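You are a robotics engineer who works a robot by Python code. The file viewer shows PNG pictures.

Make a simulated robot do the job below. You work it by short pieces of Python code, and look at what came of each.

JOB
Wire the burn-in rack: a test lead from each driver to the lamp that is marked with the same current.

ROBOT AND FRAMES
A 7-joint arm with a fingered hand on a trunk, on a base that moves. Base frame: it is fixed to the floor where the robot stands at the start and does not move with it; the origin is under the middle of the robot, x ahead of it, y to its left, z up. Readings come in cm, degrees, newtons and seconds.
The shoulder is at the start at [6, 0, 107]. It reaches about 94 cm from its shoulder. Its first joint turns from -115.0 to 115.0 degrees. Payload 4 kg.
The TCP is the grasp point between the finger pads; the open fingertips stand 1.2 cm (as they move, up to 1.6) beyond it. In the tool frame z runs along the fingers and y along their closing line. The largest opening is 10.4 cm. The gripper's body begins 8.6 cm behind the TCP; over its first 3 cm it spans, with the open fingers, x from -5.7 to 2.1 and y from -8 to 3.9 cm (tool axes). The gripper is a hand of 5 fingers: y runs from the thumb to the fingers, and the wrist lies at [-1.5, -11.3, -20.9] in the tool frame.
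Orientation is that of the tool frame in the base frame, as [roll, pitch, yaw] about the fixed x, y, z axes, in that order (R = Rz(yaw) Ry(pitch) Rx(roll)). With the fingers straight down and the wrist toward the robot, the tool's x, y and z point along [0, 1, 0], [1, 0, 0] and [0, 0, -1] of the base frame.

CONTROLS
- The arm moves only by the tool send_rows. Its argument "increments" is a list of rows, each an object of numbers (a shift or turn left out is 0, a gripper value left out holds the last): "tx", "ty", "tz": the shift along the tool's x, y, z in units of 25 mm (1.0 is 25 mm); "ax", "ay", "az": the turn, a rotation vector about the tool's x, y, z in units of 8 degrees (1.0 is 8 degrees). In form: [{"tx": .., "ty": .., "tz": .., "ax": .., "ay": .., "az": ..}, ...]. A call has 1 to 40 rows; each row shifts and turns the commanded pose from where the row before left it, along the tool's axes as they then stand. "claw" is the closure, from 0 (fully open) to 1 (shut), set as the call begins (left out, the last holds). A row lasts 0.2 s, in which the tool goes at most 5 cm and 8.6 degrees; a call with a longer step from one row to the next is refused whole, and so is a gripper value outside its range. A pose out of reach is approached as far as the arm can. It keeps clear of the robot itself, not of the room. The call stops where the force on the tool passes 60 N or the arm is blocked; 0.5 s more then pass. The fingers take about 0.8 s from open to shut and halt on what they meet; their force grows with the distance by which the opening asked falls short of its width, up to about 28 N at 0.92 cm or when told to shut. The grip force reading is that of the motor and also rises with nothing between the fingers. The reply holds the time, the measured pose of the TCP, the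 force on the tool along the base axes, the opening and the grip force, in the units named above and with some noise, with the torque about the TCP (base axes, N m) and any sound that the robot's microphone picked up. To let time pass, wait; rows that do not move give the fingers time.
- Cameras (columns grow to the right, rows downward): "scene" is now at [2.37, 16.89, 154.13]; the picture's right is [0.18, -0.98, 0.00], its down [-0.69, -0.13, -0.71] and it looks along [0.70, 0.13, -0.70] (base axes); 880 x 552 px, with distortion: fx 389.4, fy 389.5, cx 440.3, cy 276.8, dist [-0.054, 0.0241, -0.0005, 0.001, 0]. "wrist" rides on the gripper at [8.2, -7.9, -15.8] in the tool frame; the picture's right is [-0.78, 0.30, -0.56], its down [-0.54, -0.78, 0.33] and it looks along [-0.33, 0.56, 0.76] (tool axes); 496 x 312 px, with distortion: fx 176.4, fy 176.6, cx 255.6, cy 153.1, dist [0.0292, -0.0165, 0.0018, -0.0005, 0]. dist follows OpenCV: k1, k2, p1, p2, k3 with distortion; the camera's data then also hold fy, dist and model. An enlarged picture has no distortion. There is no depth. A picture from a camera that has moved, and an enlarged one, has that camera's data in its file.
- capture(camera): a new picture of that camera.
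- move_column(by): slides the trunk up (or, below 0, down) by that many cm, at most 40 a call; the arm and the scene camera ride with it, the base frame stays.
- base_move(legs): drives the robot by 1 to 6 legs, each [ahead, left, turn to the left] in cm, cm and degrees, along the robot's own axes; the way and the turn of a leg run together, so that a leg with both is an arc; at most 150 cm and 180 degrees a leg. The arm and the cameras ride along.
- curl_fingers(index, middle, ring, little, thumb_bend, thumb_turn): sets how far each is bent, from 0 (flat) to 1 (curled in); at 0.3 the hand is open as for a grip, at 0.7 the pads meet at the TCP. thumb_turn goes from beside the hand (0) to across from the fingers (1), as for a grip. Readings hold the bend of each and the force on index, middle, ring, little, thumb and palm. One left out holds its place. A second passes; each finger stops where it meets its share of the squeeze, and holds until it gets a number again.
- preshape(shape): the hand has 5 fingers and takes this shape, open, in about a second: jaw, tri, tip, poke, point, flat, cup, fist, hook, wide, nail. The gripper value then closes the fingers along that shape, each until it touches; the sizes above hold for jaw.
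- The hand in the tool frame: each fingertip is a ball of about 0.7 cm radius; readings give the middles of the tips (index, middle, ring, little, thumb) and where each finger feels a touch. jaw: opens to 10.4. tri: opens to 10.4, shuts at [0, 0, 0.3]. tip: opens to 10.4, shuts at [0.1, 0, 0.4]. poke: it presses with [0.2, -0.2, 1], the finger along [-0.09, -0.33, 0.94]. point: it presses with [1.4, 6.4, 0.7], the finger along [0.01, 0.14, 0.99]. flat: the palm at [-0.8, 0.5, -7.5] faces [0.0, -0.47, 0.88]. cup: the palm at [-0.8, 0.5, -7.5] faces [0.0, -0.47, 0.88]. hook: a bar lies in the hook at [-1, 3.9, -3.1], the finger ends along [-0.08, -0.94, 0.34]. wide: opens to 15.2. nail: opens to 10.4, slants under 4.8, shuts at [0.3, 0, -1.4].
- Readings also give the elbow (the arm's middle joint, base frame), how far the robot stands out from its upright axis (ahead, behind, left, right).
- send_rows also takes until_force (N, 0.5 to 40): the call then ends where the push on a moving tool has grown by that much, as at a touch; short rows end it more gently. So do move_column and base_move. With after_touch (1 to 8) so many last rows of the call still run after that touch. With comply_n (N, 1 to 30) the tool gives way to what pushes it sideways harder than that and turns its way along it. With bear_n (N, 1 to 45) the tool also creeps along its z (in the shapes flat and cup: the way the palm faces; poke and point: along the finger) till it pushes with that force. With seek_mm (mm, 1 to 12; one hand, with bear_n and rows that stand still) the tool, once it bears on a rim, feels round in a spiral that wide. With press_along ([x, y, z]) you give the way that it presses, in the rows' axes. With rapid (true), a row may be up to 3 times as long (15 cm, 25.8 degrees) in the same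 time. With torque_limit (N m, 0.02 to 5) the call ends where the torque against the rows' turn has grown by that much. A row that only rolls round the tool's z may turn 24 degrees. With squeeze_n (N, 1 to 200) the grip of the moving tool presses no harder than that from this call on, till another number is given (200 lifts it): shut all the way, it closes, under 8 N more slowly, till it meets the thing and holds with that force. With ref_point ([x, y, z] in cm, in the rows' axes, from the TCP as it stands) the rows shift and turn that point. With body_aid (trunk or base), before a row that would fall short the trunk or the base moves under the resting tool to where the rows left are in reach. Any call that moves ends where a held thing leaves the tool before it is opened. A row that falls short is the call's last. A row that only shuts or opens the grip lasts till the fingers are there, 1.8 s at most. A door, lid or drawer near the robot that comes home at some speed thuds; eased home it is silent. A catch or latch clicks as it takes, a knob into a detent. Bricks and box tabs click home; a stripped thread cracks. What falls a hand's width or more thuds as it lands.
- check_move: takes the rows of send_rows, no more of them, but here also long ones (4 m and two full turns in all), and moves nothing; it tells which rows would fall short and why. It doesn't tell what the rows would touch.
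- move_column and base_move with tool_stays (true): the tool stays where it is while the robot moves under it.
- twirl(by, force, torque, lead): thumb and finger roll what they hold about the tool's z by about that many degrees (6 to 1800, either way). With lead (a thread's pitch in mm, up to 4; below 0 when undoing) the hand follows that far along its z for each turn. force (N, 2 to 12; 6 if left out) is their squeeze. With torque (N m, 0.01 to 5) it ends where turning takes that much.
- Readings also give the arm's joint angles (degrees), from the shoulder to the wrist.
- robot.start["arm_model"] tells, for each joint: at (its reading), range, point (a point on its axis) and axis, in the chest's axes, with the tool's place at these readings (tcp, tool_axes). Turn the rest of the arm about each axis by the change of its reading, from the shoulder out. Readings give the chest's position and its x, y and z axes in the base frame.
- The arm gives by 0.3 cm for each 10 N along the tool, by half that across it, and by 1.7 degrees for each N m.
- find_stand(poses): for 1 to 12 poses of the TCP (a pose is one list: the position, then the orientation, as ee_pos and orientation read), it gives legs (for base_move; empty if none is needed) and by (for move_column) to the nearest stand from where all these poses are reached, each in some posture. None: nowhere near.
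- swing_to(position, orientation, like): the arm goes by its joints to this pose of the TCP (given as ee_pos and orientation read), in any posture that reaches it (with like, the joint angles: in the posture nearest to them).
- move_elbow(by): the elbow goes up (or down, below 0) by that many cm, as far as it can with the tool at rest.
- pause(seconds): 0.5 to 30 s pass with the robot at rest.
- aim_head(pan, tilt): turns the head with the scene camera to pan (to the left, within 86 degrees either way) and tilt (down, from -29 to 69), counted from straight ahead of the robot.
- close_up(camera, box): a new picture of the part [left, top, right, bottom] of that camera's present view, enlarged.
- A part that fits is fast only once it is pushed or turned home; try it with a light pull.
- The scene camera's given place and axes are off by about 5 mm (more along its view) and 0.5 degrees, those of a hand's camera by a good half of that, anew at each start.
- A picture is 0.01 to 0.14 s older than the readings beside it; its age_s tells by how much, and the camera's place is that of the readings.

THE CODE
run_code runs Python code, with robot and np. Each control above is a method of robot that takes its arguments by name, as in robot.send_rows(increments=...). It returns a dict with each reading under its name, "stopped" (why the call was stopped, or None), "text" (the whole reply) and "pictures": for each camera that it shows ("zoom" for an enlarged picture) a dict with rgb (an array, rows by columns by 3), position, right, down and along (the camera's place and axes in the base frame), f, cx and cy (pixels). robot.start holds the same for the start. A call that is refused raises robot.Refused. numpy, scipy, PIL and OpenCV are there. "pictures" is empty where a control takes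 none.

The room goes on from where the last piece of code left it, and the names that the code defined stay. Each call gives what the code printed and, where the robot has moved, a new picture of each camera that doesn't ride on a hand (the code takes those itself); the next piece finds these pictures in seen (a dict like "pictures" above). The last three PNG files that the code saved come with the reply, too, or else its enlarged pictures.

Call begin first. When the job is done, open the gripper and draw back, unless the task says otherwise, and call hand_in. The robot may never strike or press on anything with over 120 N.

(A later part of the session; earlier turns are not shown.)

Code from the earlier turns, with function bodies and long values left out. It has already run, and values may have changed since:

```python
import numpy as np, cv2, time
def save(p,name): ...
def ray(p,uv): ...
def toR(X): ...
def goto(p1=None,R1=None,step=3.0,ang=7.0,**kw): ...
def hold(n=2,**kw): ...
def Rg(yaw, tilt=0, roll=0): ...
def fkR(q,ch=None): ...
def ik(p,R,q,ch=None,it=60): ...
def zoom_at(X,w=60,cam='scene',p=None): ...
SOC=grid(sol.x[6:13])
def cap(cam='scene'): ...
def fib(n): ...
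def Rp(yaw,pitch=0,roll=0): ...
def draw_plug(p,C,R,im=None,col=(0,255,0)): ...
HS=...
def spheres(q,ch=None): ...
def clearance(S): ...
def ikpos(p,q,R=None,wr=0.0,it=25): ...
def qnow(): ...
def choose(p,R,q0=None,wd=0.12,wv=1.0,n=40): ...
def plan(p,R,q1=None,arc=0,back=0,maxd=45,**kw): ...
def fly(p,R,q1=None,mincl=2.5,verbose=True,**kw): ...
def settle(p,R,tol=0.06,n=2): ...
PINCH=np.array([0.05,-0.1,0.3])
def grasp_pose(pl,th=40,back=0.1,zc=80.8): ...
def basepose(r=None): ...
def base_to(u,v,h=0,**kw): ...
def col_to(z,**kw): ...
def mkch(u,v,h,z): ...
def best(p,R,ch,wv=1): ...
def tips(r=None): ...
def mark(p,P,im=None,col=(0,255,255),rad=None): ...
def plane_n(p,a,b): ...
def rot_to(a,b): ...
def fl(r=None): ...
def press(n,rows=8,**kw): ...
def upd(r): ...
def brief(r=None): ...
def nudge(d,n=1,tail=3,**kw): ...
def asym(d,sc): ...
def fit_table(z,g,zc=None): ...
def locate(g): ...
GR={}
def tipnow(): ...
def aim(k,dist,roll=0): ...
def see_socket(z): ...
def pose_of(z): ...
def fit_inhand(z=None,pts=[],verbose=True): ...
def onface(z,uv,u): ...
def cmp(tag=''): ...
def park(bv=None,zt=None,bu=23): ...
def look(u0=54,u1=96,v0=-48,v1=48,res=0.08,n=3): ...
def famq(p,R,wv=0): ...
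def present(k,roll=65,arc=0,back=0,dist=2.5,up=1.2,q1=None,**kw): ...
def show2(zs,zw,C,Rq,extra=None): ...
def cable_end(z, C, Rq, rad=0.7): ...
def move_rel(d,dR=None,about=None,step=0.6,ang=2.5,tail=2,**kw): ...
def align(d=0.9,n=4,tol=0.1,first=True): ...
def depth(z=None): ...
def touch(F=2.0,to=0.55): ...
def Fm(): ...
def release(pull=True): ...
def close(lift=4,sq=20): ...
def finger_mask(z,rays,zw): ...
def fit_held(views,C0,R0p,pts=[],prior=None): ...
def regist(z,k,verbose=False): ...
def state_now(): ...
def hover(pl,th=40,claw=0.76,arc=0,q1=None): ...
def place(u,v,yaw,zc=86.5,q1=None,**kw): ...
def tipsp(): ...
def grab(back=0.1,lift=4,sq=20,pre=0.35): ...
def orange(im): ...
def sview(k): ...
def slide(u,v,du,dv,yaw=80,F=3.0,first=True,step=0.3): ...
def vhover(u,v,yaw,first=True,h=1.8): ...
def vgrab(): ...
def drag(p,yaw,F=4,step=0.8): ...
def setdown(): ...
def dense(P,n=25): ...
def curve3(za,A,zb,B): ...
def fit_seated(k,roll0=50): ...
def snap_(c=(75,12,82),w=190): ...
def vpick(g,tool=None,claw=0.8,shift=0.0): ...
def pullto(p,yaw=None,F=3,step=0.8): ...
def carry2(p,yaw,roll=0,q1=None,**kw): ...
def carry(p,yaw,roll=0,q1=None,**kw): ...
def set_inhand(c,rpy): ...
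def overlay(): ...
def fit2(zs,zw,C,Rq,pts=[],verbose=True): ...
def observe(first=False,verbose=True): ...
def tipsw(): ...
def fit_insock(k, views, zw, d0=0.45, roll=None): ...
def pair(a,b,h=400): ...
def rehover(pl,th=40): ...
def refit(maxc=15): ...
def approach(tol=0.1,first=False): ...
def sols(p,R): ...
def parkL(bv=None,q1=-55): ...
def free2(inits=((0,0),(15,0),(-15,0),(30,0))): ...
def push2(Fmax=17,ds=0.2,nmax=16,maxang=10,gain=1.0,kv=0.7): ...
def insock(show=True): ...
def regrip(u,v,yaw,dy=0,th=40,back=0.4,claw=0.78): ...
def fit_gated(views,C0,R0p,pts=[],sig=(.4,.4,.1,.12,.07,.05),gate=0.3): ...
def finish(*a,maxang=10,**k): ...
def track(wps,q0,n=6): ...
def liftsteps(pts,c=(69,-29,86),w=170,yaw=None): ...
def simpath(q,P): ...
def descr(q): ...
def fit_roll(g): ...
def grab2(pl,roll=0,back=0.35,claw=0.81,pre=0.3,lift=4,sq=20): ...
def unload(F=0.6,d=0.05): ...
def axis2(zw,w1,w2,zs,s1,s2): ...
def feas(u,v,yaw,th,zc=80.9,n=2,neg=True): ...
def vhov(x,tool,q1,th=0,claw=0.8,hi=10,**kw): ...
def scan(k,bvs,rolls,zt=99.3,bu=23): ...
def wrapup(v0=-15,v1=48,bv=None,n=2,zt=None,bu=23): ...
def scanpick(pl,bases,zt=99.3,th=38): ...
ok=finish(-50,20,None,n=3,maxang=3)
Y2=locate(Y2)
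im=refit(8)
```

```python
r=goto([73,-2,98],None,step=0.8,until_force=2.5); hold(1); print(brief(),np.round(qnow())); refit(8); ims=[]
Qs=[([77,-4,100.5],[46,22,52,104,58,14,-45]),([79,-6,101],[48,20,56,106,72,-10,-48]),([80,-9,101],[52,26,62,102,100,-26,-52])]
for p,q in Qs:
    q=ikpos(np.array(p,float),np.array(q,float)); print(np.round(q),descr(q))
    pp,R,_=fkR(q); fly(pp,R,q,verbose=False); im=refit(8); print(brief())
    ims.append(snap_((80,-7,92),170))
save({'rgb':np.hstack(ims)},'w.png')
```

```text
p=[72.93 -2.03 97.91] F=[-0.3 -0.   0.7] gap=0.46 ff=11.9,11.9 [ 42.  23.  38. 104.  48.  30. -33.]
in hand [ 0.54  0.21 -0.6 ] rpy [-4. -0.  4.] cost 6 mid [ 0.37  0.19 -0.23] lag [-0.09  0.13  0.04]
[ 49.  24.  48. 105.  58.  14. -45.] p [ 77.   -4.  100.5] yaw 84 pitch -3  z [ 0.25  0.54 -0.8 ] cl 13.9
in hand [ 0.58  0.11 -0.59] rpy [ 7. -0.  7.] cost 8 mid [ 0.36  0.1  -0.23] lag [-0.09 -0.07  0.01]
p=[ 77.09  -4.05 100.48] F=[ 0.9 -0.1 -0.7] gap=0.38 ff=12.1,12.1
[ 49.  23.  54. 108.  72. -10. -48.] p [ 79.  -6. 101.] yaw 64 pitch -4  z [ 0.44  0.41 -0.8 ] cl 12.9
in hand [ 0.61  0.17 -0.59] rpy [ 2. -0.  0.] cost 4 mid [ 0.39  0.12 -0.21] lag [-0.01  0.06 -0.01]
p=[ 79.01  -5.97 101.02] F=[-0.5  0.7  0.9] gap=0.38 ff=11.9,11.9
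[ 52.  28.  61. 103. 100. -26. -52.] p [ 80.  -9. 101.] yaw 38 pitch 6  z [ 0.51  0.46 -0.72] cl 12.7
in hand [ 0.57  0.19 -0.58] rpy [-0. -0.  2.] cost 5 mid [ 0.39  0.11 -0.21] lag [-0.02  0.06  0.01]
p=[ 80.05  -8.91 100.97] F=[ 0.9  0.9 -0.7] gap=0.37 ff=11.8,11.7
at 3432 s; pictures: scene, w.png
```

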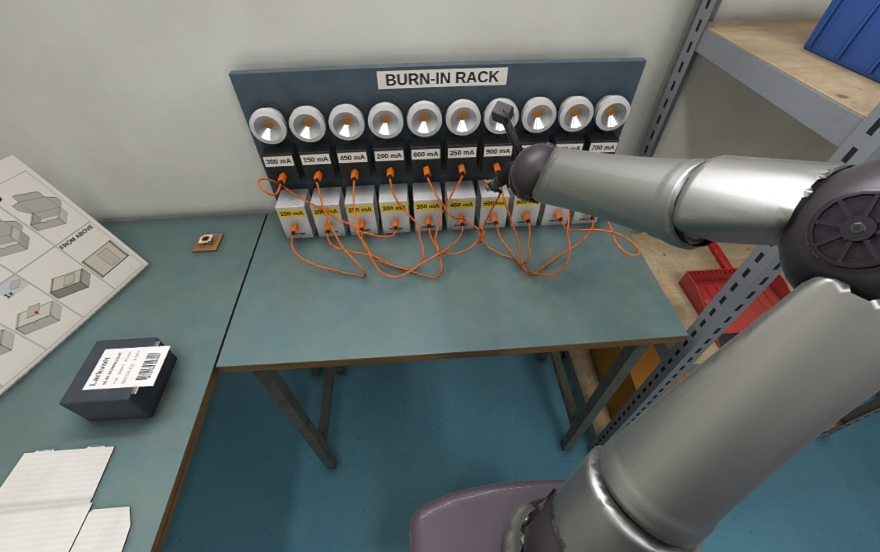

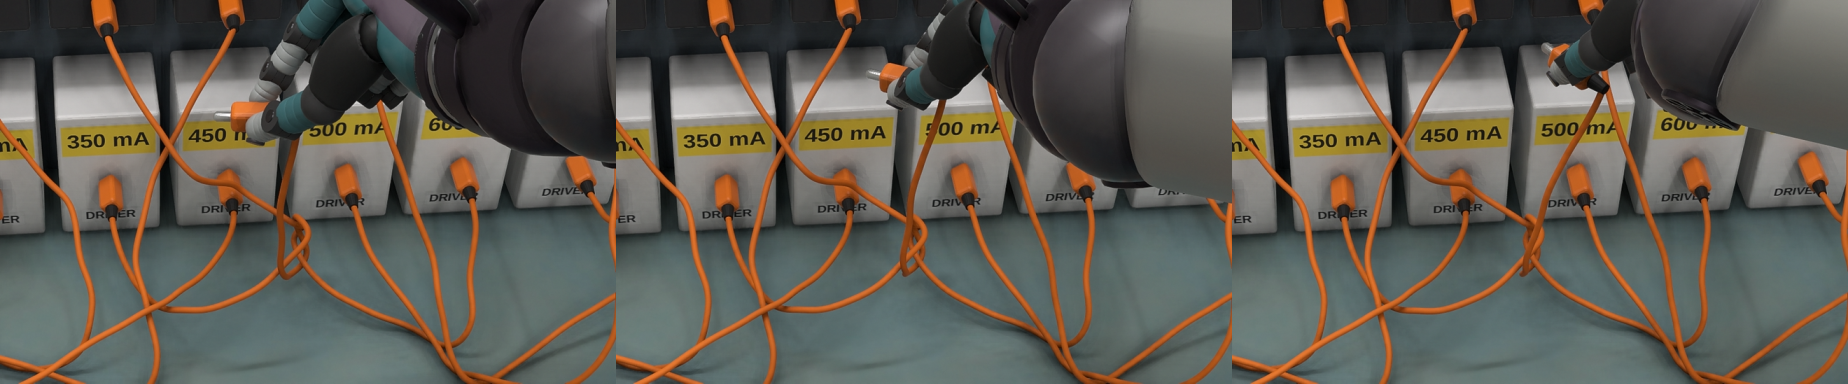

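```python
R=Rg(10,38,30); p=np.array([82,-17,99.5]); q,e=ik(p,R,[52,40,62,88,122,-48,-52]); fly(p,R,q,maxd=20); print(brief())
print(base_to(23,-8,tool_stays=True),brief(),np.round(qnow())); im=refit(8)
upd(robot.aim_head(pan=-20,tilt=38))
p,R=aim(17,3.5,46); q,e=ik(p+[0,0,0.6],R,[57,45,66,84,132,-50,-50]); print(np.round(q),e)
present(17,roll=46,mincl=2,dist=3.5,up=0.6,q1=q)
T,a=observe(False); save({'rgb':GR['ima']},'w.png')
```

```text
fly 2 clear 10.8 low 98.3 [ 53.  40.  65.  86. 125. -50. -55.]
p=[ 82.06 -17.02  99.51] F=[-0.5 -0.3 -0.4] gap=0.42 ff=12.7,12.6
[22.63 -8.35  0.65] p=[ 81.88 -16.85  99.48] F=[-0.3  0.5  0.2] gap=0.51 ff=12.4,12.4 [ 70.  30.  74. 102. 130. -44. -55.]
in hand [ 0.53  0.24 -0.65] rpy [13. -0.  7.] cost 10 mid [ 0.33  0.2  -0.31] lag [0.01 0.01 0.01]
[ 62.  44.  68.  87. 134. -50. -50.] 1.2376554331743353e-05
fly 1 clear 5.1 low 95.7 [ 62.  44.  68.  87. 134. -50. -50.]
p=[ 87.77 -20.49  97.45] F=[0.9 0.1 0. ] gap=0.52 ff=11.9,11.9
hand [ 0.65  0.23 -0.53] [ 5. -1.  1.] cost 23 [0.78, 0.71, -0.015] | tip-soc [-3.36 -0.11  0.67] axis [ 1.   -0.03 -0.  ]
at 3439 s; pictures: scene, w.png
```

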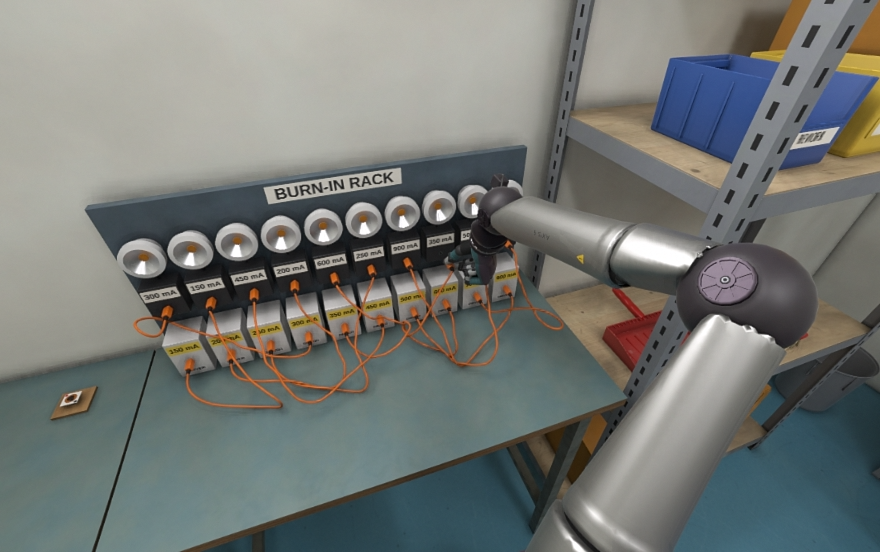

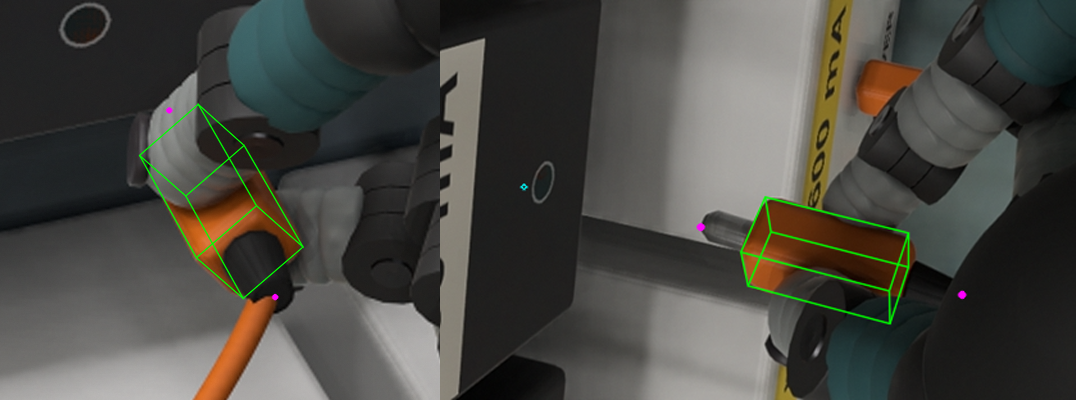

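```python
ok=approach()
if not ok: ok=approach()
print(ok,np.round(qnow()),np.round(clearance(spheres(qnow()))[6:],1))
```

```text
hand [ 0.64  0.23 -0.53] [ 5. -1.  1.] cost 21 [0.78, 0.73, -0.014] | tip-soc [-3.36 -0.1   0.67] axis [ 1.   -0.03 -0.  ]
hand [ 0.65  0.24 -0.58] [ 1. -3.  3.] cost 13 [0.6, 0.96, 0.003] | tip-soc [-0.96  0.03  0.22] axis [ 1.   -0.04  0.04]
hand [ 0.65  0.23 -0.52] [4. 0. 3.] cost 17 [0.69, 0.84, -0.01] | tip-soc [-0.85  0.23 -0.04] axis [1.   0.02 0.01]
hand [ 0.66  0.23 -0.58] [ 4. -2.  3.] cost 17 [0.68, 0.83, -0.005] | tip-soc [-0.92 -0.24 -0.06] axis [ 1.   -0.02  0.02]
hand [ 0.66  0.24 -0.58] [ 4. -2.  3.] cost 18 [0.67, 0.82, -0.005] | tip-soc [-0.92 -0.24 -0.06] axis [ 1.   -0.02  0.02]
hand [ 0.66  0.22 -0.57] [6. 0. 4.] cost 23 [0.57, 0.79, -0.011] | tip-soc [-0.79  0.16 -0.01] axis [1.   0.02 0.01]
hand [ 0.64  0.26 -0.51] [ 4. -1.  2.] cost 15 [0.7, 0.85, -0.01] | tip-soc [-1.14 -0.12 -0.01] axis [ 1.   -0.01  0.01]
hand [ 0.65  0.22 -0.55] [ 1. -1.  4.] cost 21 [0.56, 0.88, -0.003] | tip-soc [-0.74  0.08  0.1 ] axis [1.   0.   0.03]
touch depth 0.20 stopped p=[ 91.37 -20.48  96.68] F=[-0.5  0.2  0.2] gap=0.47 ff=11.2,13.1
True [ 56.  48.  65.  79. 132. -52. -50.] [ 5.8  7.4  9.2 11.1  3.8  8.2 18.5 17.4 15.5 14.1 14.8 27.7 27.1 20.5]
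at 3449 s; pictures: scene, w.png
```

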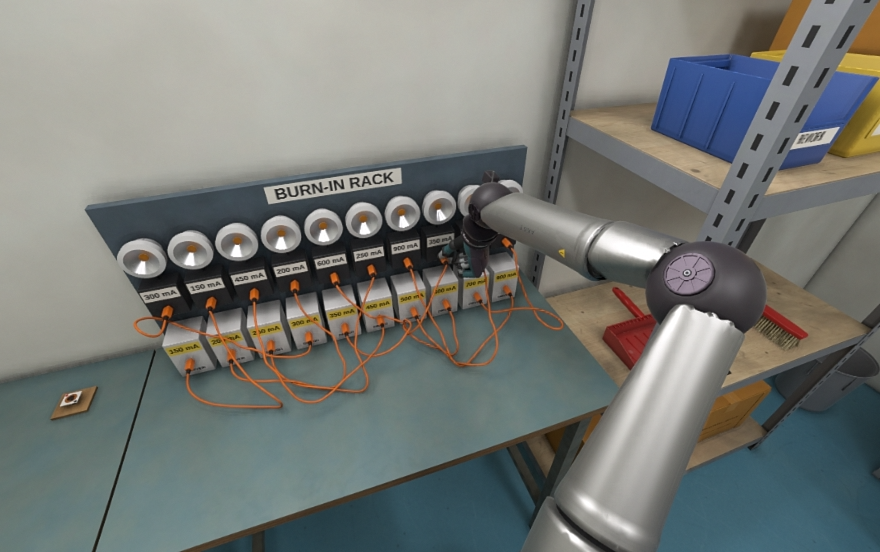

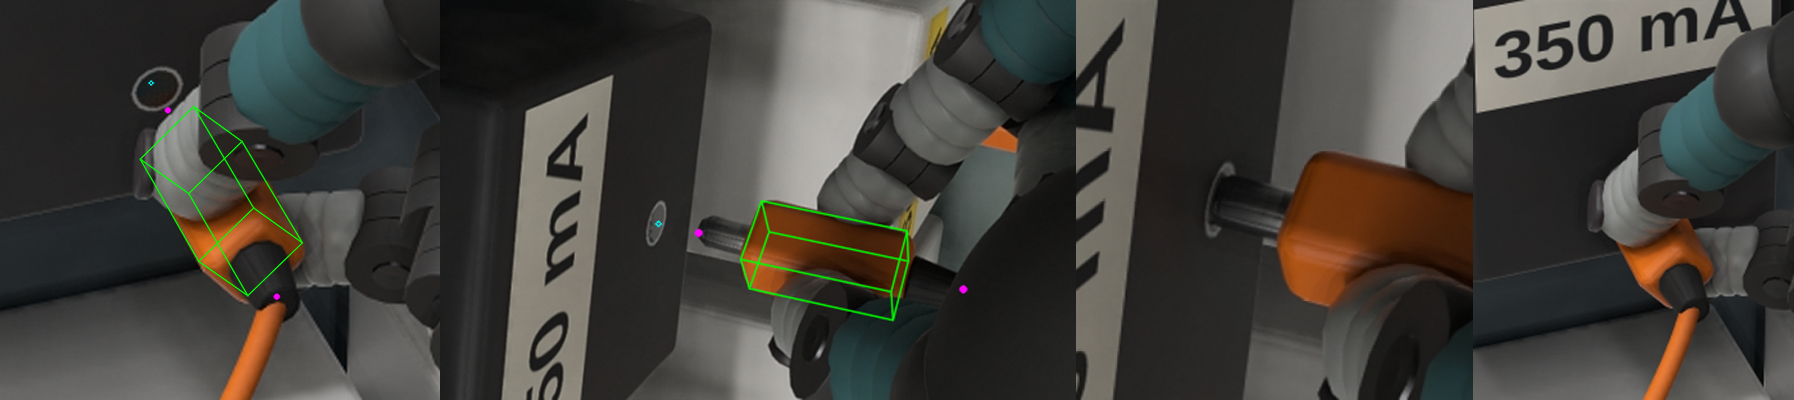

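```python
ok=finish(-50,20,None,n=3,maxang=4); print(ok)
```

```text
s 0.2 th 0 lat 0.00 0.00 | depth 0.14 tilt b 11 n -1 cost 27 | tips [-2.4 -2.4] F [-2.7  0.9  1.8] 
s 0.2 th 0 lat 0.16 -0.00 | depth 0.16 tilt b 11 n -0 cost 27 | tips [-2.4 -2.3] F [-2.7  0.8  2.1] 
s 0.2 th 0 lat 0.32 -0.00 | depth 0.22 tilt b 7 n 1 cost 41 | tips [-2.3 -2.3] F [-1.7  0.4  0.7] 
s 0.2 th -0 lat 0.48 0.00 | depth 0.31 tilt b 3 n -0 cost 51 | tips [-2.3 -2.1] F [-1.6  0.2 -0.6] 
s 0.4 th -3 lat 0.57 -0.00 | depth 0.24 tilt b -7 n -0 cost 25 | tips [-2.3 -2.2] F [-3.7 -1.7 -1. ] 
s 0.4 th -2 lat 0.41 -0.00 | depth 0.28 tilt b -5 n -0 cost 23 | tips [-2.3 -2.3] F [-4.6 -1.  -1.3] 
s 0.4 th 1 lat 0.27 -0.00 | depth 0.28 tilt b -7 n -1 cost 20 | tips [-2.3 -2.2] F [-2.5 -0.3  0.5] 
s 0.4 th 1 lat 0.11 -0.00 | depth 0.28 tilt b -3 n -2 cost 16 | tips [-2.1 -2.2] F [-2.6 -0.8  0. ] 
s 0.6 th 3 lat 0.04 -0.00 | depth 0.29 tilt b 0 n -2 cost 18 | tips [-2.1 -2.2] F [-3.  -0.6  0.6] 
s 0.8 th 4 lat 0.04 -0.00 | depth 0.35 tilt b 3 n 0 cost 13 | tips [-2.  -2.2] F [-5.9 -1.5  0.2] 
s 1.0 th 4 lat 0.11 -0.00 | depth 0.51 tilt b 3 n -0 cost 16 | tips [-1.9 -2.1] F [-8.5 -0.8  0.2] 
HEARD 3461.0 snap
s 1.2 th 4 lat 0.20 -0.00 | depth 0.76 tilt b 1 n -1 cost 23 | tips [-1.6 -1.7] F [-8.6 -1.   0.4] SNAP
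extra depth 0.97 yaw -0 pitch 3 roll -0 cost 19 F [-11.5  -1.    0.9]
pull p=[ 92.15 -20.2   96.96] F=[3.4 0.5 1.3] gap=0.4 ff=24.4,26.0 depth 0.83
p=[ 89.01 -21.91 102.48] F=[ 0.5 -0.1  0.5] gap=2.46 ff=0.1,0.0
True
at 3478 s; pictures: scene, p.png, map.png
```

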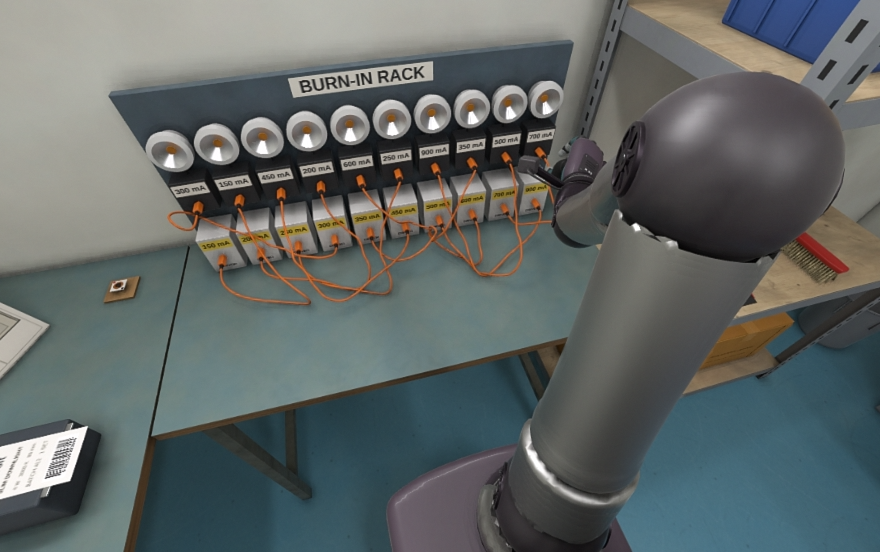

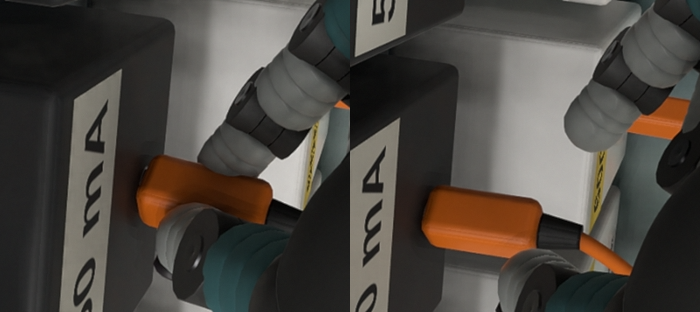

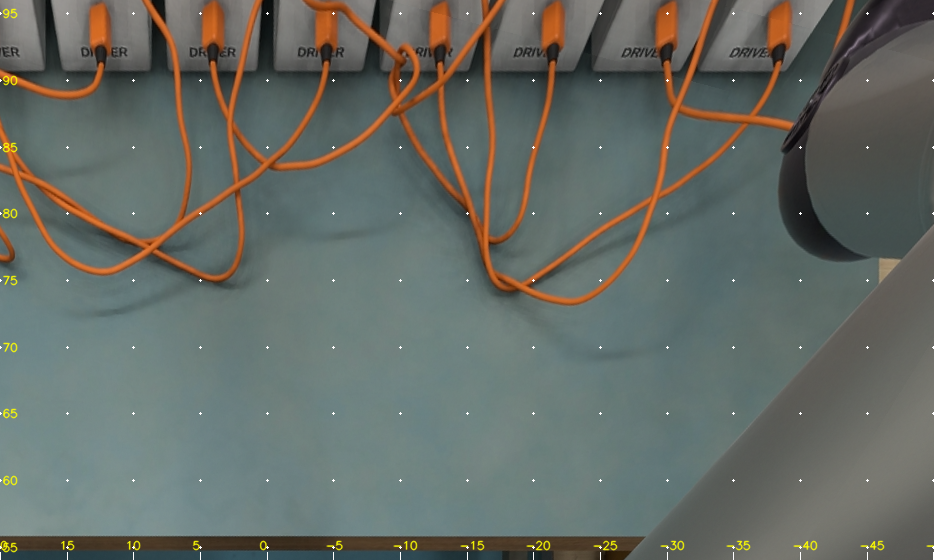

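```python
upd(robot.aim_head(pan=-8,tilt=42))
a=zoom_at(np.array([86,-8,86.]),70); b=zoom_at(np.array([88,-14,89.]),220); c=zoom_at(np.array([88,20,89.]),230)
save(a,'a.png'); save(b,'b.png'); save(c,'c.png')
```

```text
at 3479 s; pictures: scene, a.png, b.png, c.png
```

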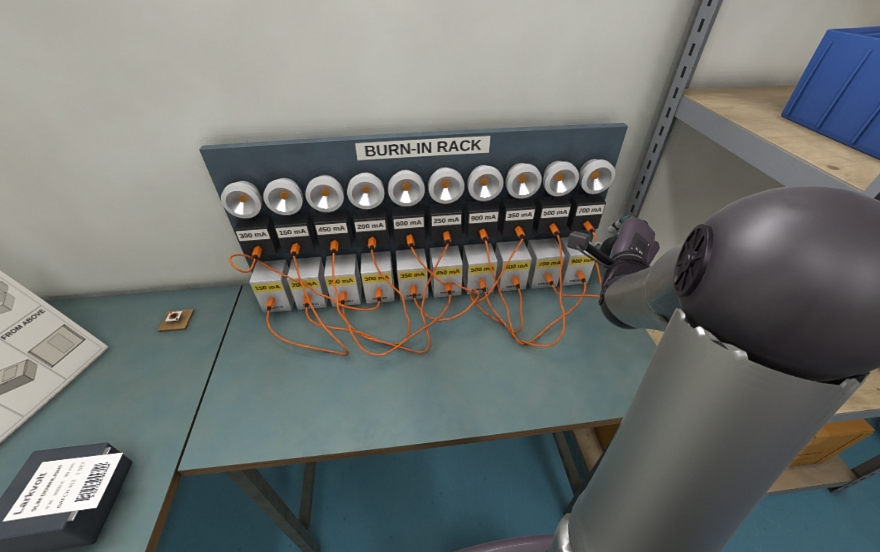

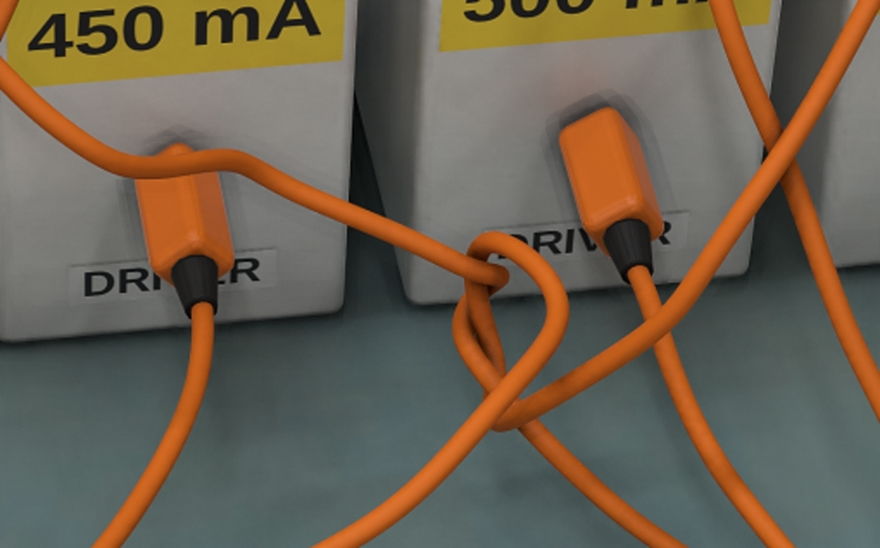

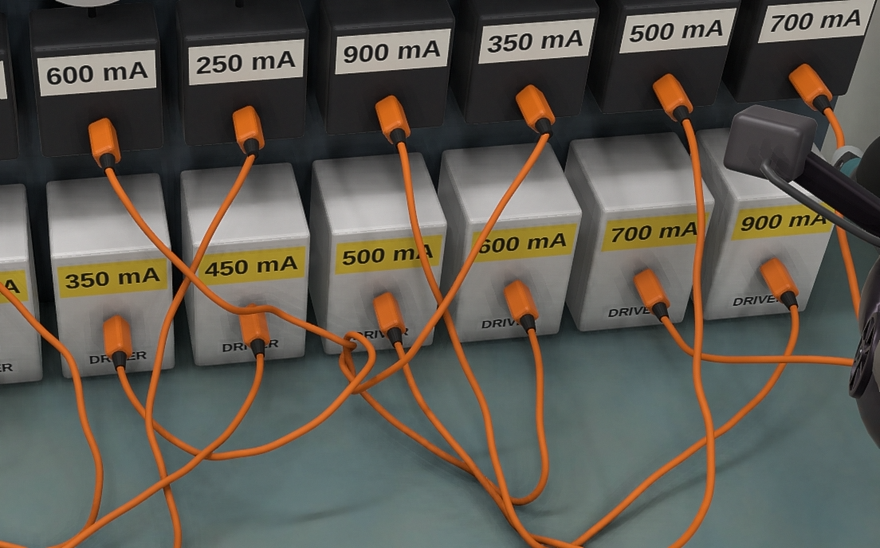

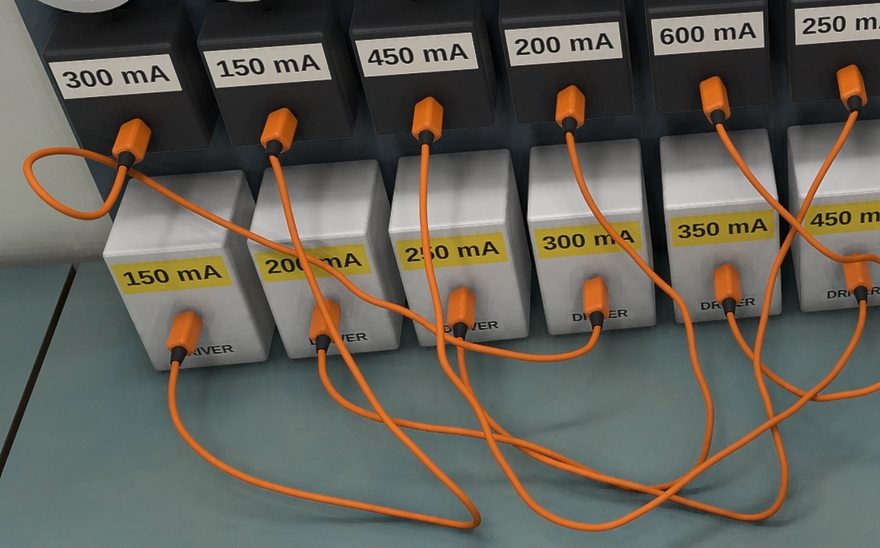

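```python
SV={}
def survey(js,q0):
    R=Rg(0,22,20); q=np.array(q0,float)
    for j in js:
        p=np.array([86,SOC[j][1]+1.0,103.5]); q,e=ik(p,R,q)
        if e>1e-3: q=famq(p,R)
        fly(p,R,q,mincl=2.2,maxd=25,verbose=False); hold(2)
        cp=cap('wrist')
        SV[10+j]=zoom_at(SOC[10+j]+[-1.0,0,0],56,'wrist',cp); SV[j]=zoom_at(SOC[j]+[-1.0,0,0],40,'wrist',cp)
        print(j,np.round(toR(cp['position']),1),np.round(q),round(clearance(spheres(q)).min(),1))
survey([9,8,7,6,5],[40,35,30,70,130,-55,-70])
def sheet(js):
    rows=[]
    for off in (10,0):
        rows.append(np.hstack([cv2.putText(np.ascontiguousarray(SV[off+j]['rgb'][20:292,80:416]).copy(),str(off+j),(5,22),0,0.8,(0,255,255),2) for j in js]))
    return np.vstack(rows)
save({'rgb':sheet([5,6,7,8,9])},'w.png')
```

```text
9 [ 87.3 -33.7 122.3] [ 48.  36.  38.  66. 144. -64. -88.] 6.8
8 [ 87.3 -25.7 122.2] [ 42.  30.  38.  73. 143. -64. -79.] 6.9
7 [ 87.2 -17.7 122.2] [ 35.  27.  39.  77. 141. -66. -69.] 7.0
6 [ 87.2  -9.7 122.2] [ 26.  27.  40.  78. 139. -69. -59.] 6.9
5 [ 87.2  -1.5 122.2] [ 16.  29.  40.  76. 137. -74. -50.] 6.9
at 3493 s; pictures: scene, w.png
```

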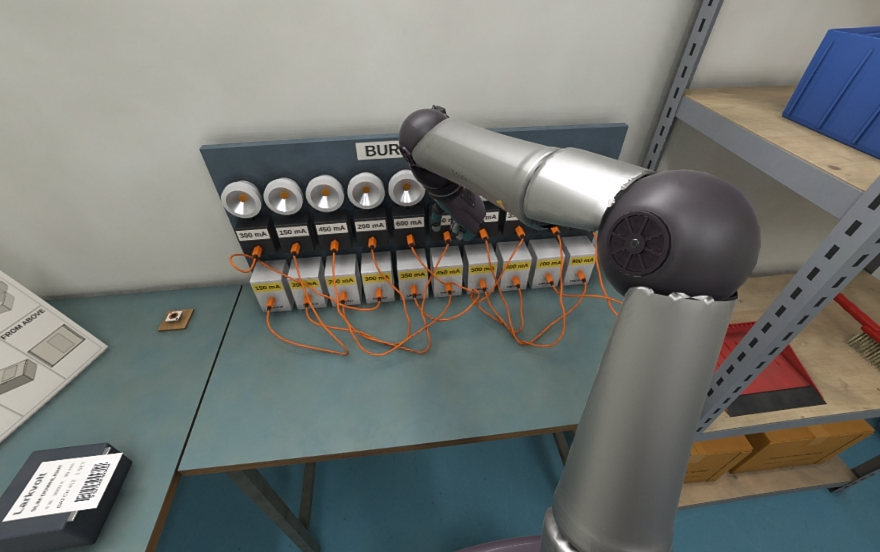

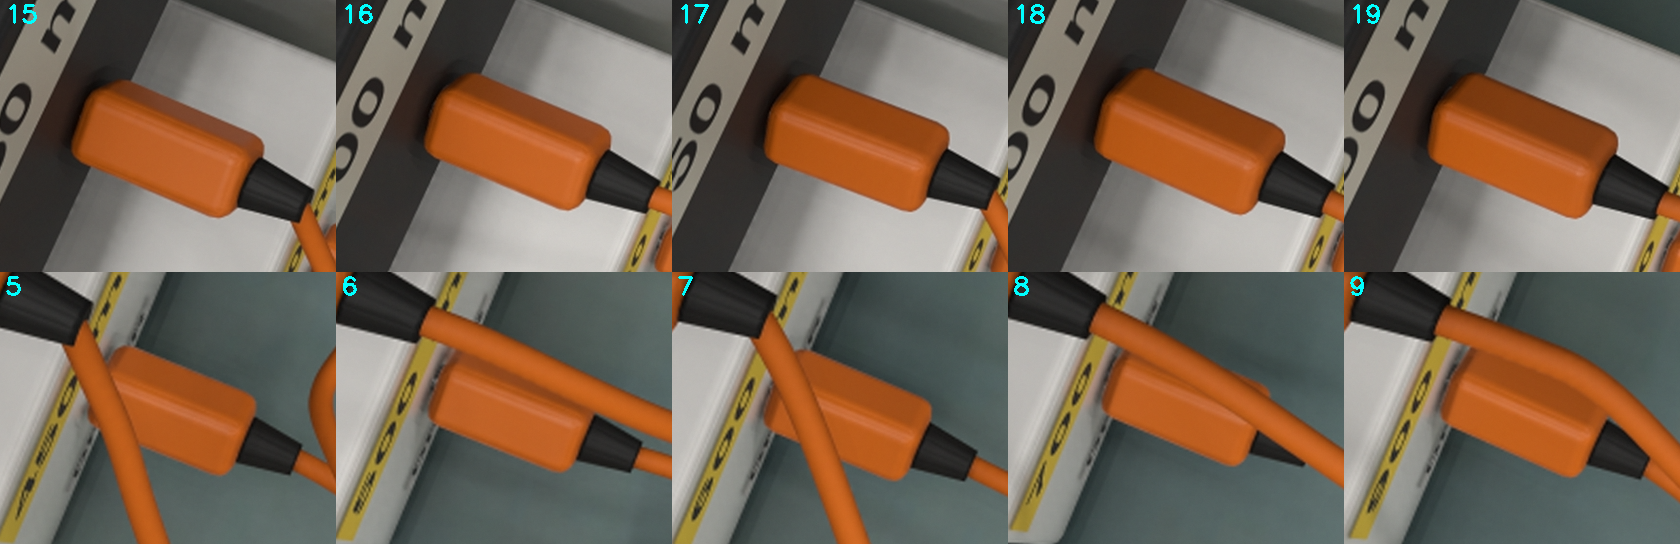

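```python
tw=[]
R=Rg(0,22,20)
for p in ([80,-13,101],[76,-3,99]):
    q,e=ik(np.array(p,float),R,qnow()); fly(p,R,q,maxd=25,verbose=False); hold(2)
    tw.append(zoom_at(np.array([85.5,-8.5,85.5]),48,'wrist'))
save({'rgb':pair(tw[0],tw[1],480)},'t.png')
goto([80,-3,104]); print(base_to(23,17))
survey([4,3,2,1,0],[45,30,38,72,143,-64,-79])
save({'rgb':sheet([0,1,2,3,4])},'w.png')
```

```text
[22.97 17.19  0.45]
4 [ 87.    6.4 122.2] [ 37.  27.  40.  77. 142. -65. -71.] 6.9
3 [ 87.   14.3 122.2] [ 28.  26.  40.  79. 140. -68. -61.] 7.0
2 [ 87.1  22.4 122.2] [ 18.  28.  41.  77. 137. -73. -52.] 6.9
1 [ 87.   30.4 122.1] [  8.  31.  41.  72. 134. -79. -43.] 6.8
0 [ 87.   38.3 122.2] [ -4.  37.  41.  65. 131. -85. -37.] 6.9
at 3508 s; pictures: scene, t.png, w.png
```

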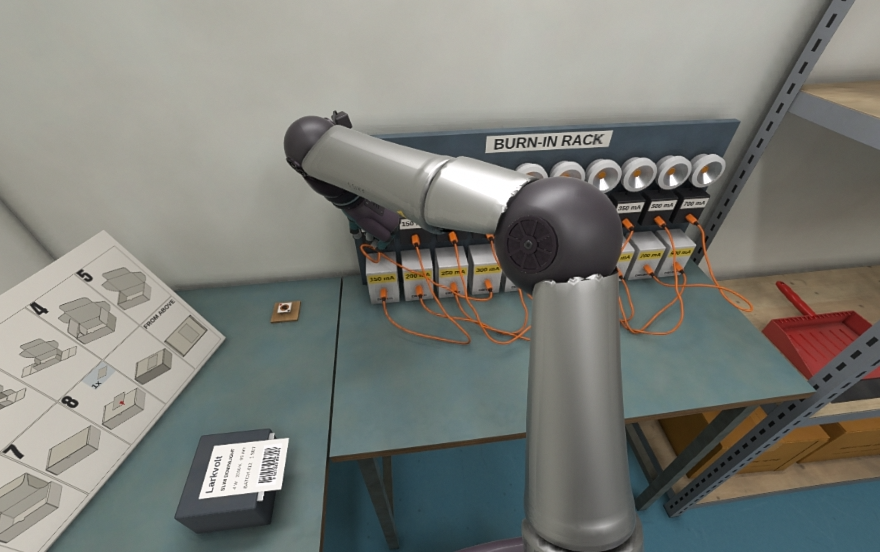

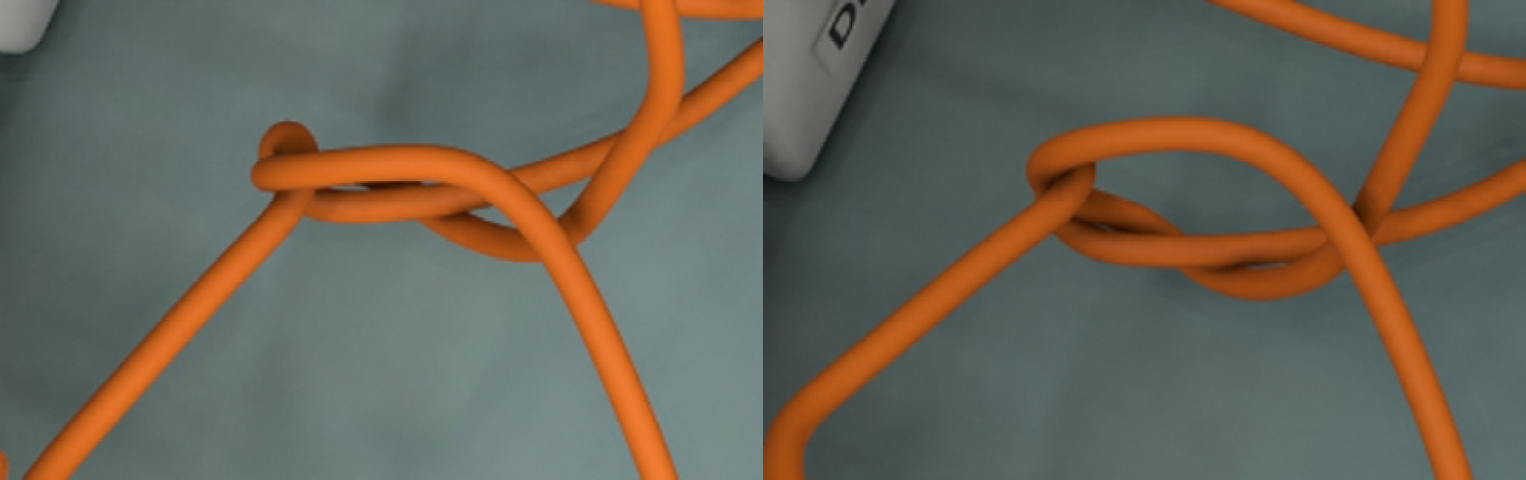

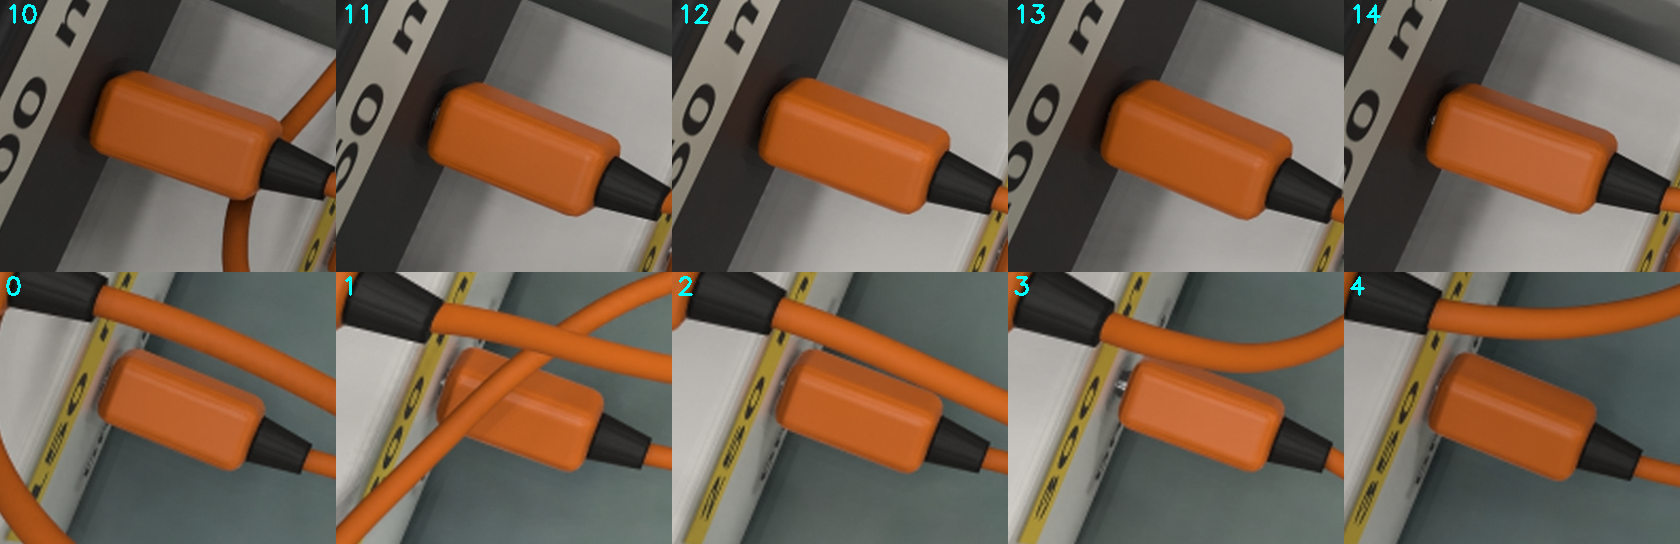

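```python
def gapview(js,dv=4.5):
    R=Rg(0,20,20); out=[]
    for j in js:
        p=np.array([88.6,SOC[j][1]+dv,103.0]); q,e=ik(p,R,qnow())
        fly(p,R,q,mincl=2.2,maxd=25,verbose=False); hold(2); cp=cap('wrist')
        z=zoom_at(SOC[j]+[-0.8,0,0],26,'wrist',cp); out.append(cv2.putText(np.ascontiguousarray(z['rgb'][:,70:426]).copy(),str(j),(5,22),0,0.8,(0,255,255),2))
        print(j,np.round(toR(cp['position']),1),round(clearance(spheres(q)).min(),1))
    return np.hstack(out)
save({'rgb':gapview([0,1,2,3,4],dv=2.6)},'w.png')
```

```text
0 [ 90.2  39.9 121.6] 3.9
1 [ 90.4  31.9 121.6] 4.0
2 [ 90.4  23.9 121.6] 3.9
3 [ 90.4  15.9 121.6] 3.9
4 [ 90.4   8.  121.6] 4.0
at 3517 s; pictures: scene, w.png
```

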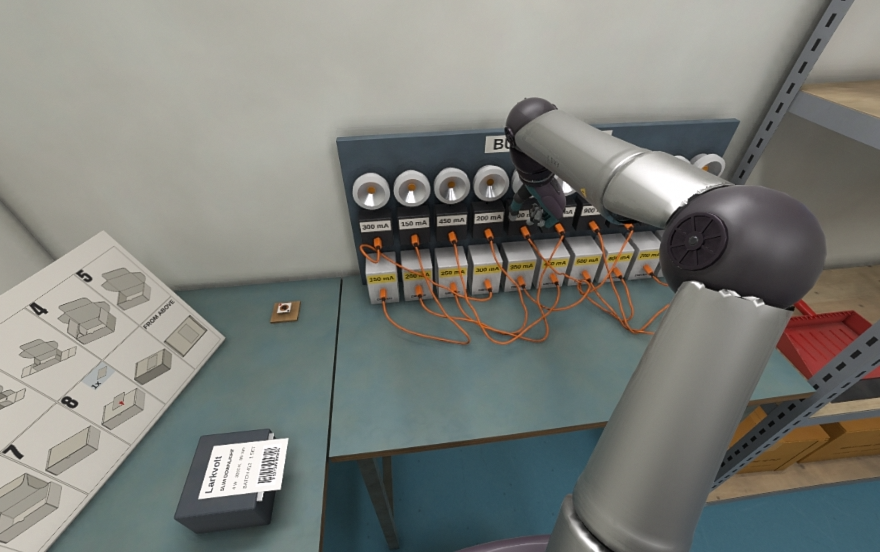

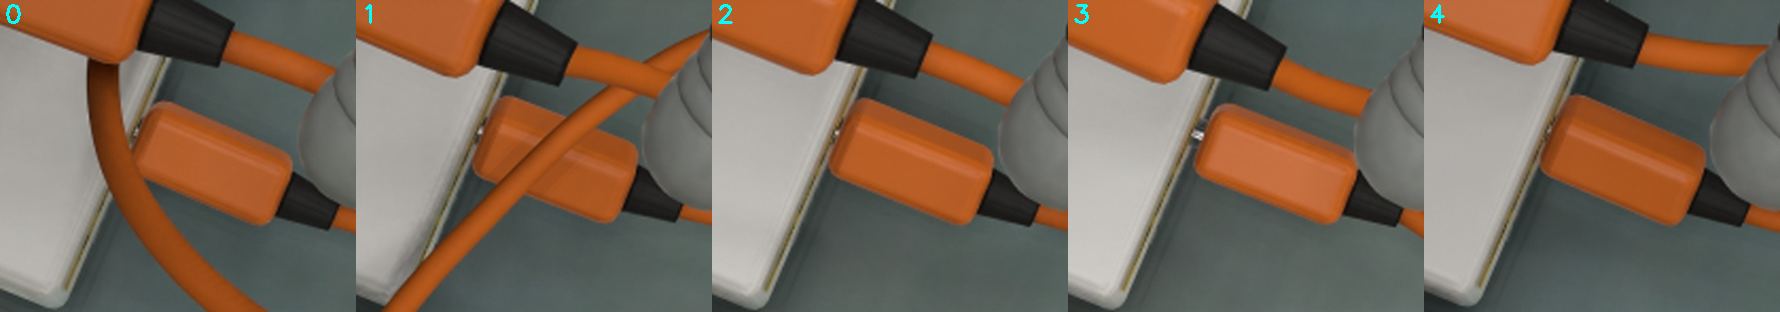

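```python
R=Rg(0,20,20); goto([80,10,103],R,step=1.5); hold(2)
zw=zoom_at(np.array([85,12,88.]),150,'wrist')
park()
upd(robot.aim_head(pan=-15,tilt=46))
res,z=fit_seated(3); print(res)
zs=zoom_at(np.array([86,12,88.]),150)
save({'rgb':np.vstack([pair(zw,zs,500),pair(z,z,500)])},'w.png')
for roll in (-20,0,15):
    R=Rg(0,45,roll); p=SOC[3]+[-1.75,0,0.2]-R@PINCH; print(roll,[(round(c),np.round(q).astype(int).tolist(),float(round(clearance(spheres(q))[6:].min(),1))) for c,q in sols(p,R) if q[5]<0][:3])
```

```text
(np.float64(141.61017461698478), np.float64(77.9747938935073), np.float64(0.23813725315197587))
Traceback (most recent call last):
  File "code324", line 7, in <module>
    save({'rgb':np.vstack([pair(zw,zs,500),pair(z,z,500)])},'w.png')
                ~~~~~~~~~^^^^^^^^^^^^^^^^^^^^^^^^^^^^^^^^^
ValueError: all the input array dimensions except for the concatenation axis must match exactly, but along dimension 1, the array at index 0 has size 1596 and the array at index 1 has size 1604
at 3526 s; pictures: scene, 4961_zoom.png, 4967_zoom.png, 4969_zoom.png
```

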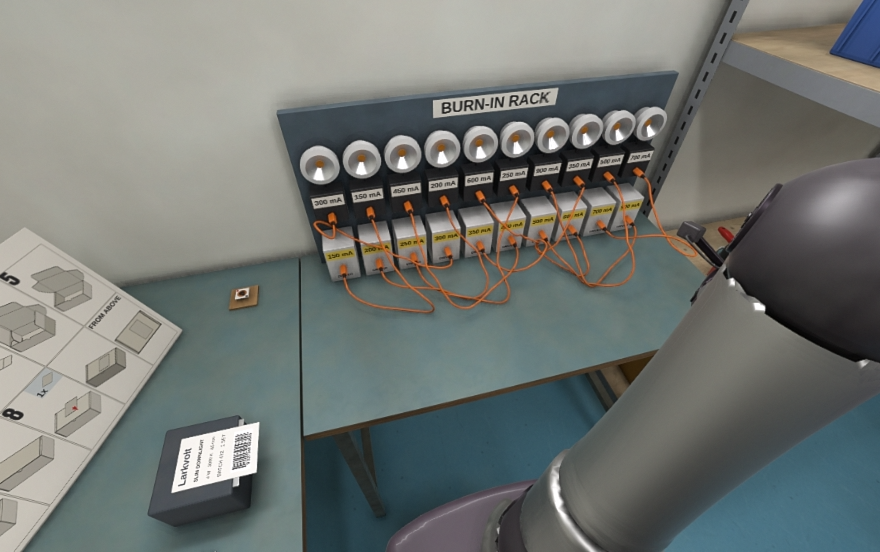

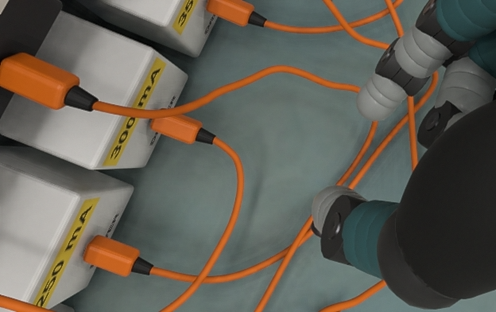

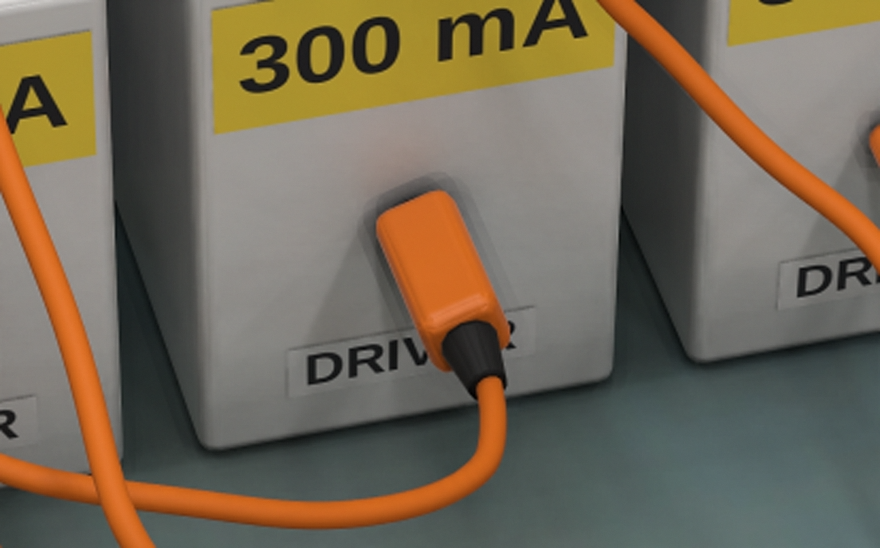

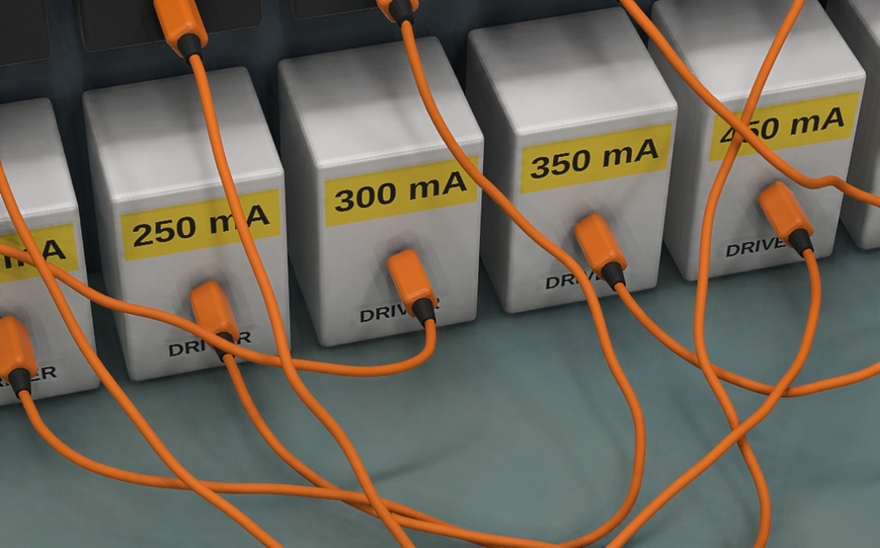

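```python
def tri_curve(za,pa,zb,pb):
    pb=np.array(pb,float); t=np.linspace(0,len(pb)-1,300); PB=np.c_[np.interp(t,range(len(pb)),pb[:,0]),np.interp(t,range(len(pb)),pb[:,1])]
    rb=toR(ray(zb,PB)); ob=toR(zb['position']); oa=toR(za['position']); out=[]
    for r in toR(ray(za,np.array(pa,float))):
        n=np.cross(r,rb); n/=np.linalg.norm(n,axis=1)[:,None]; d=np.abs(n@(ob-oa)); i=np.argmin(d)
        s=np.linalg.lstsq(np.c_[r,-rb[i]],ob-oa,rcond=None)[0]; out.append(oa+r*s[0])
    return np.array(out)
S13=tri_curve(zw,[(95,105),(150,115),(200,100),(240,78),(280,68),(340,87),(375,120)],zs,[(405,20),(420,100),(450,155),(480,180),(530,235),(580,275),(600,330),(635,400),(635,470)])
print(np.round(S13,1))
t=np.linspace(0,6,60); D13=np.c_[[np.interp(t,range(7),S13[:,i]) for i in range(3)]].T
for tilt in (40,48,55):
  for roll in (-12,0):
    R=Rg(0,tilt,roll); p=SOC[3]+[-1.9,0,0.15]-R@PINCH; H=np.c_[p+HS[:,:3]@R.T,HS[:,3]]
    d=(np.linalg.norm(H[:,None,:3]-D13[None],axis=2)-H[:,3:]).min(1)
    s=[(round(c),np.round(q).astype(int).tolist()) for c,q in sols(p,R) if q[5]<0][:1]
    print(tilt,roll,np.round(d,1),'low %.1f'%(H[:,2]-H[:,3]).min(),s)
```

```text
[[90.5 12.2 96.5]
 [89.2 11.8 93.5]
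 [87.9 10.2 91. ]
 [87.   8.2 88.4]
 [85.3  6.7 87.5]
 [81.6  6.1 85.7]
 [79.1  7.6 89.4]]
40 -12 [ 4.8  0.7  5.7  1.   2.2  5.2  3.2  7.4 11.2 15.2 11.3 13.7] low 83.6 [(0, [19, 53, 42, 97, 71, -77, -4])]
40 0 [ 4.8  0.6  4.9  0.4  1.7  4.7  2.1  6.2  9.9 13.9  9.4 11.9] low 83.6 [(0, [1, 41, 11, 98, 92, -48, -1])]
48 -12 [ 4.8  0.8  5.8  1.2  2.   5.1  2.7  6.9 10.6 14.7 12.2 14.6] low 83.6 [(0, [4, 47, 19, 101, 72, -65, 13])]
48 0 [ 4.8  0.8  5.1  0.7  1.8  4.7  1.6  5.7  9.4 13.4 10.4 13.2] low 83.6 [(0, [6, 43, 18, 102, 77, -52, 15])]
55 -12 [ 4.8  1.   6.   1.3  1.9  5.1  2.4  6.5 10.3 14.3 13.1 15.3] low 83.6 [(0, [8, 50, 23, 104, 62, -71, 22])]
55 0 [ 4.8  1.1  5.4  0.9  2.   4.9  1.5  5.5  9.2 13.2 11.4 14.1] low 83.3 [(0, [11, 45, 23, 105, 65, -59, 27])]
at 3526 s; pictures: none, as the robot has not moved
```

```python
hold(3,claw=0.77)
GR.update(th=46,k=3); R3=Rg(0,46,-9); p3=SOC[3]+[-2.0,0,0.08]-R3@PINCH
p=p3-11*R3[:,2]+[0,1,1]; q,e=ik(p,R3,[5,35,20,115,75,-70,15]); print(np.round(q),e)
fly(p,R3,q,maxd=30,arc=3)
r=goto(p3-5*R3[:,2]+[0,0.4,0.3],R3,step=0.8,until_force=2.5)
if not r['stopped']: r=goto(p3-2.2*R3[:,2],R3,step=0.6,until_force=2.5)
hold(3); print(brief(),np.round(qnow()))
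z=zoom_at(SOC[3]+[-1.5,0,0],110,'wrist'); x=fit_insock(3,[z],z,d0=0.8,roll=-12); print(np.round(x[0],2),x[2])
save({'rgb':pair(draw_plug(z,SOC[3]+[-1.55,0,0],Rp(0,0,-12)),snap_((86,12,87),130),480)},'w.png')
```

```text
[  6.  27.  25. 115.  85. -64.   6.] 9.074510495170922e-07
fly 3 clear 9.4 low 92.1 [  6.  27.  25. 115.  85. -64.   6.]
p=[87.28 12.28 86.36] F=[ 0.1  0.2 -0.2] gap=2.41 ff=0.0,0.0 [  5.  41.  20. 105.  77. -62.  10.]
[  0.98  10.9  -14.81  -8.1    0.02  -0.01] 6.308007150030952
at 3537 s; pictures: scene, w.png
```

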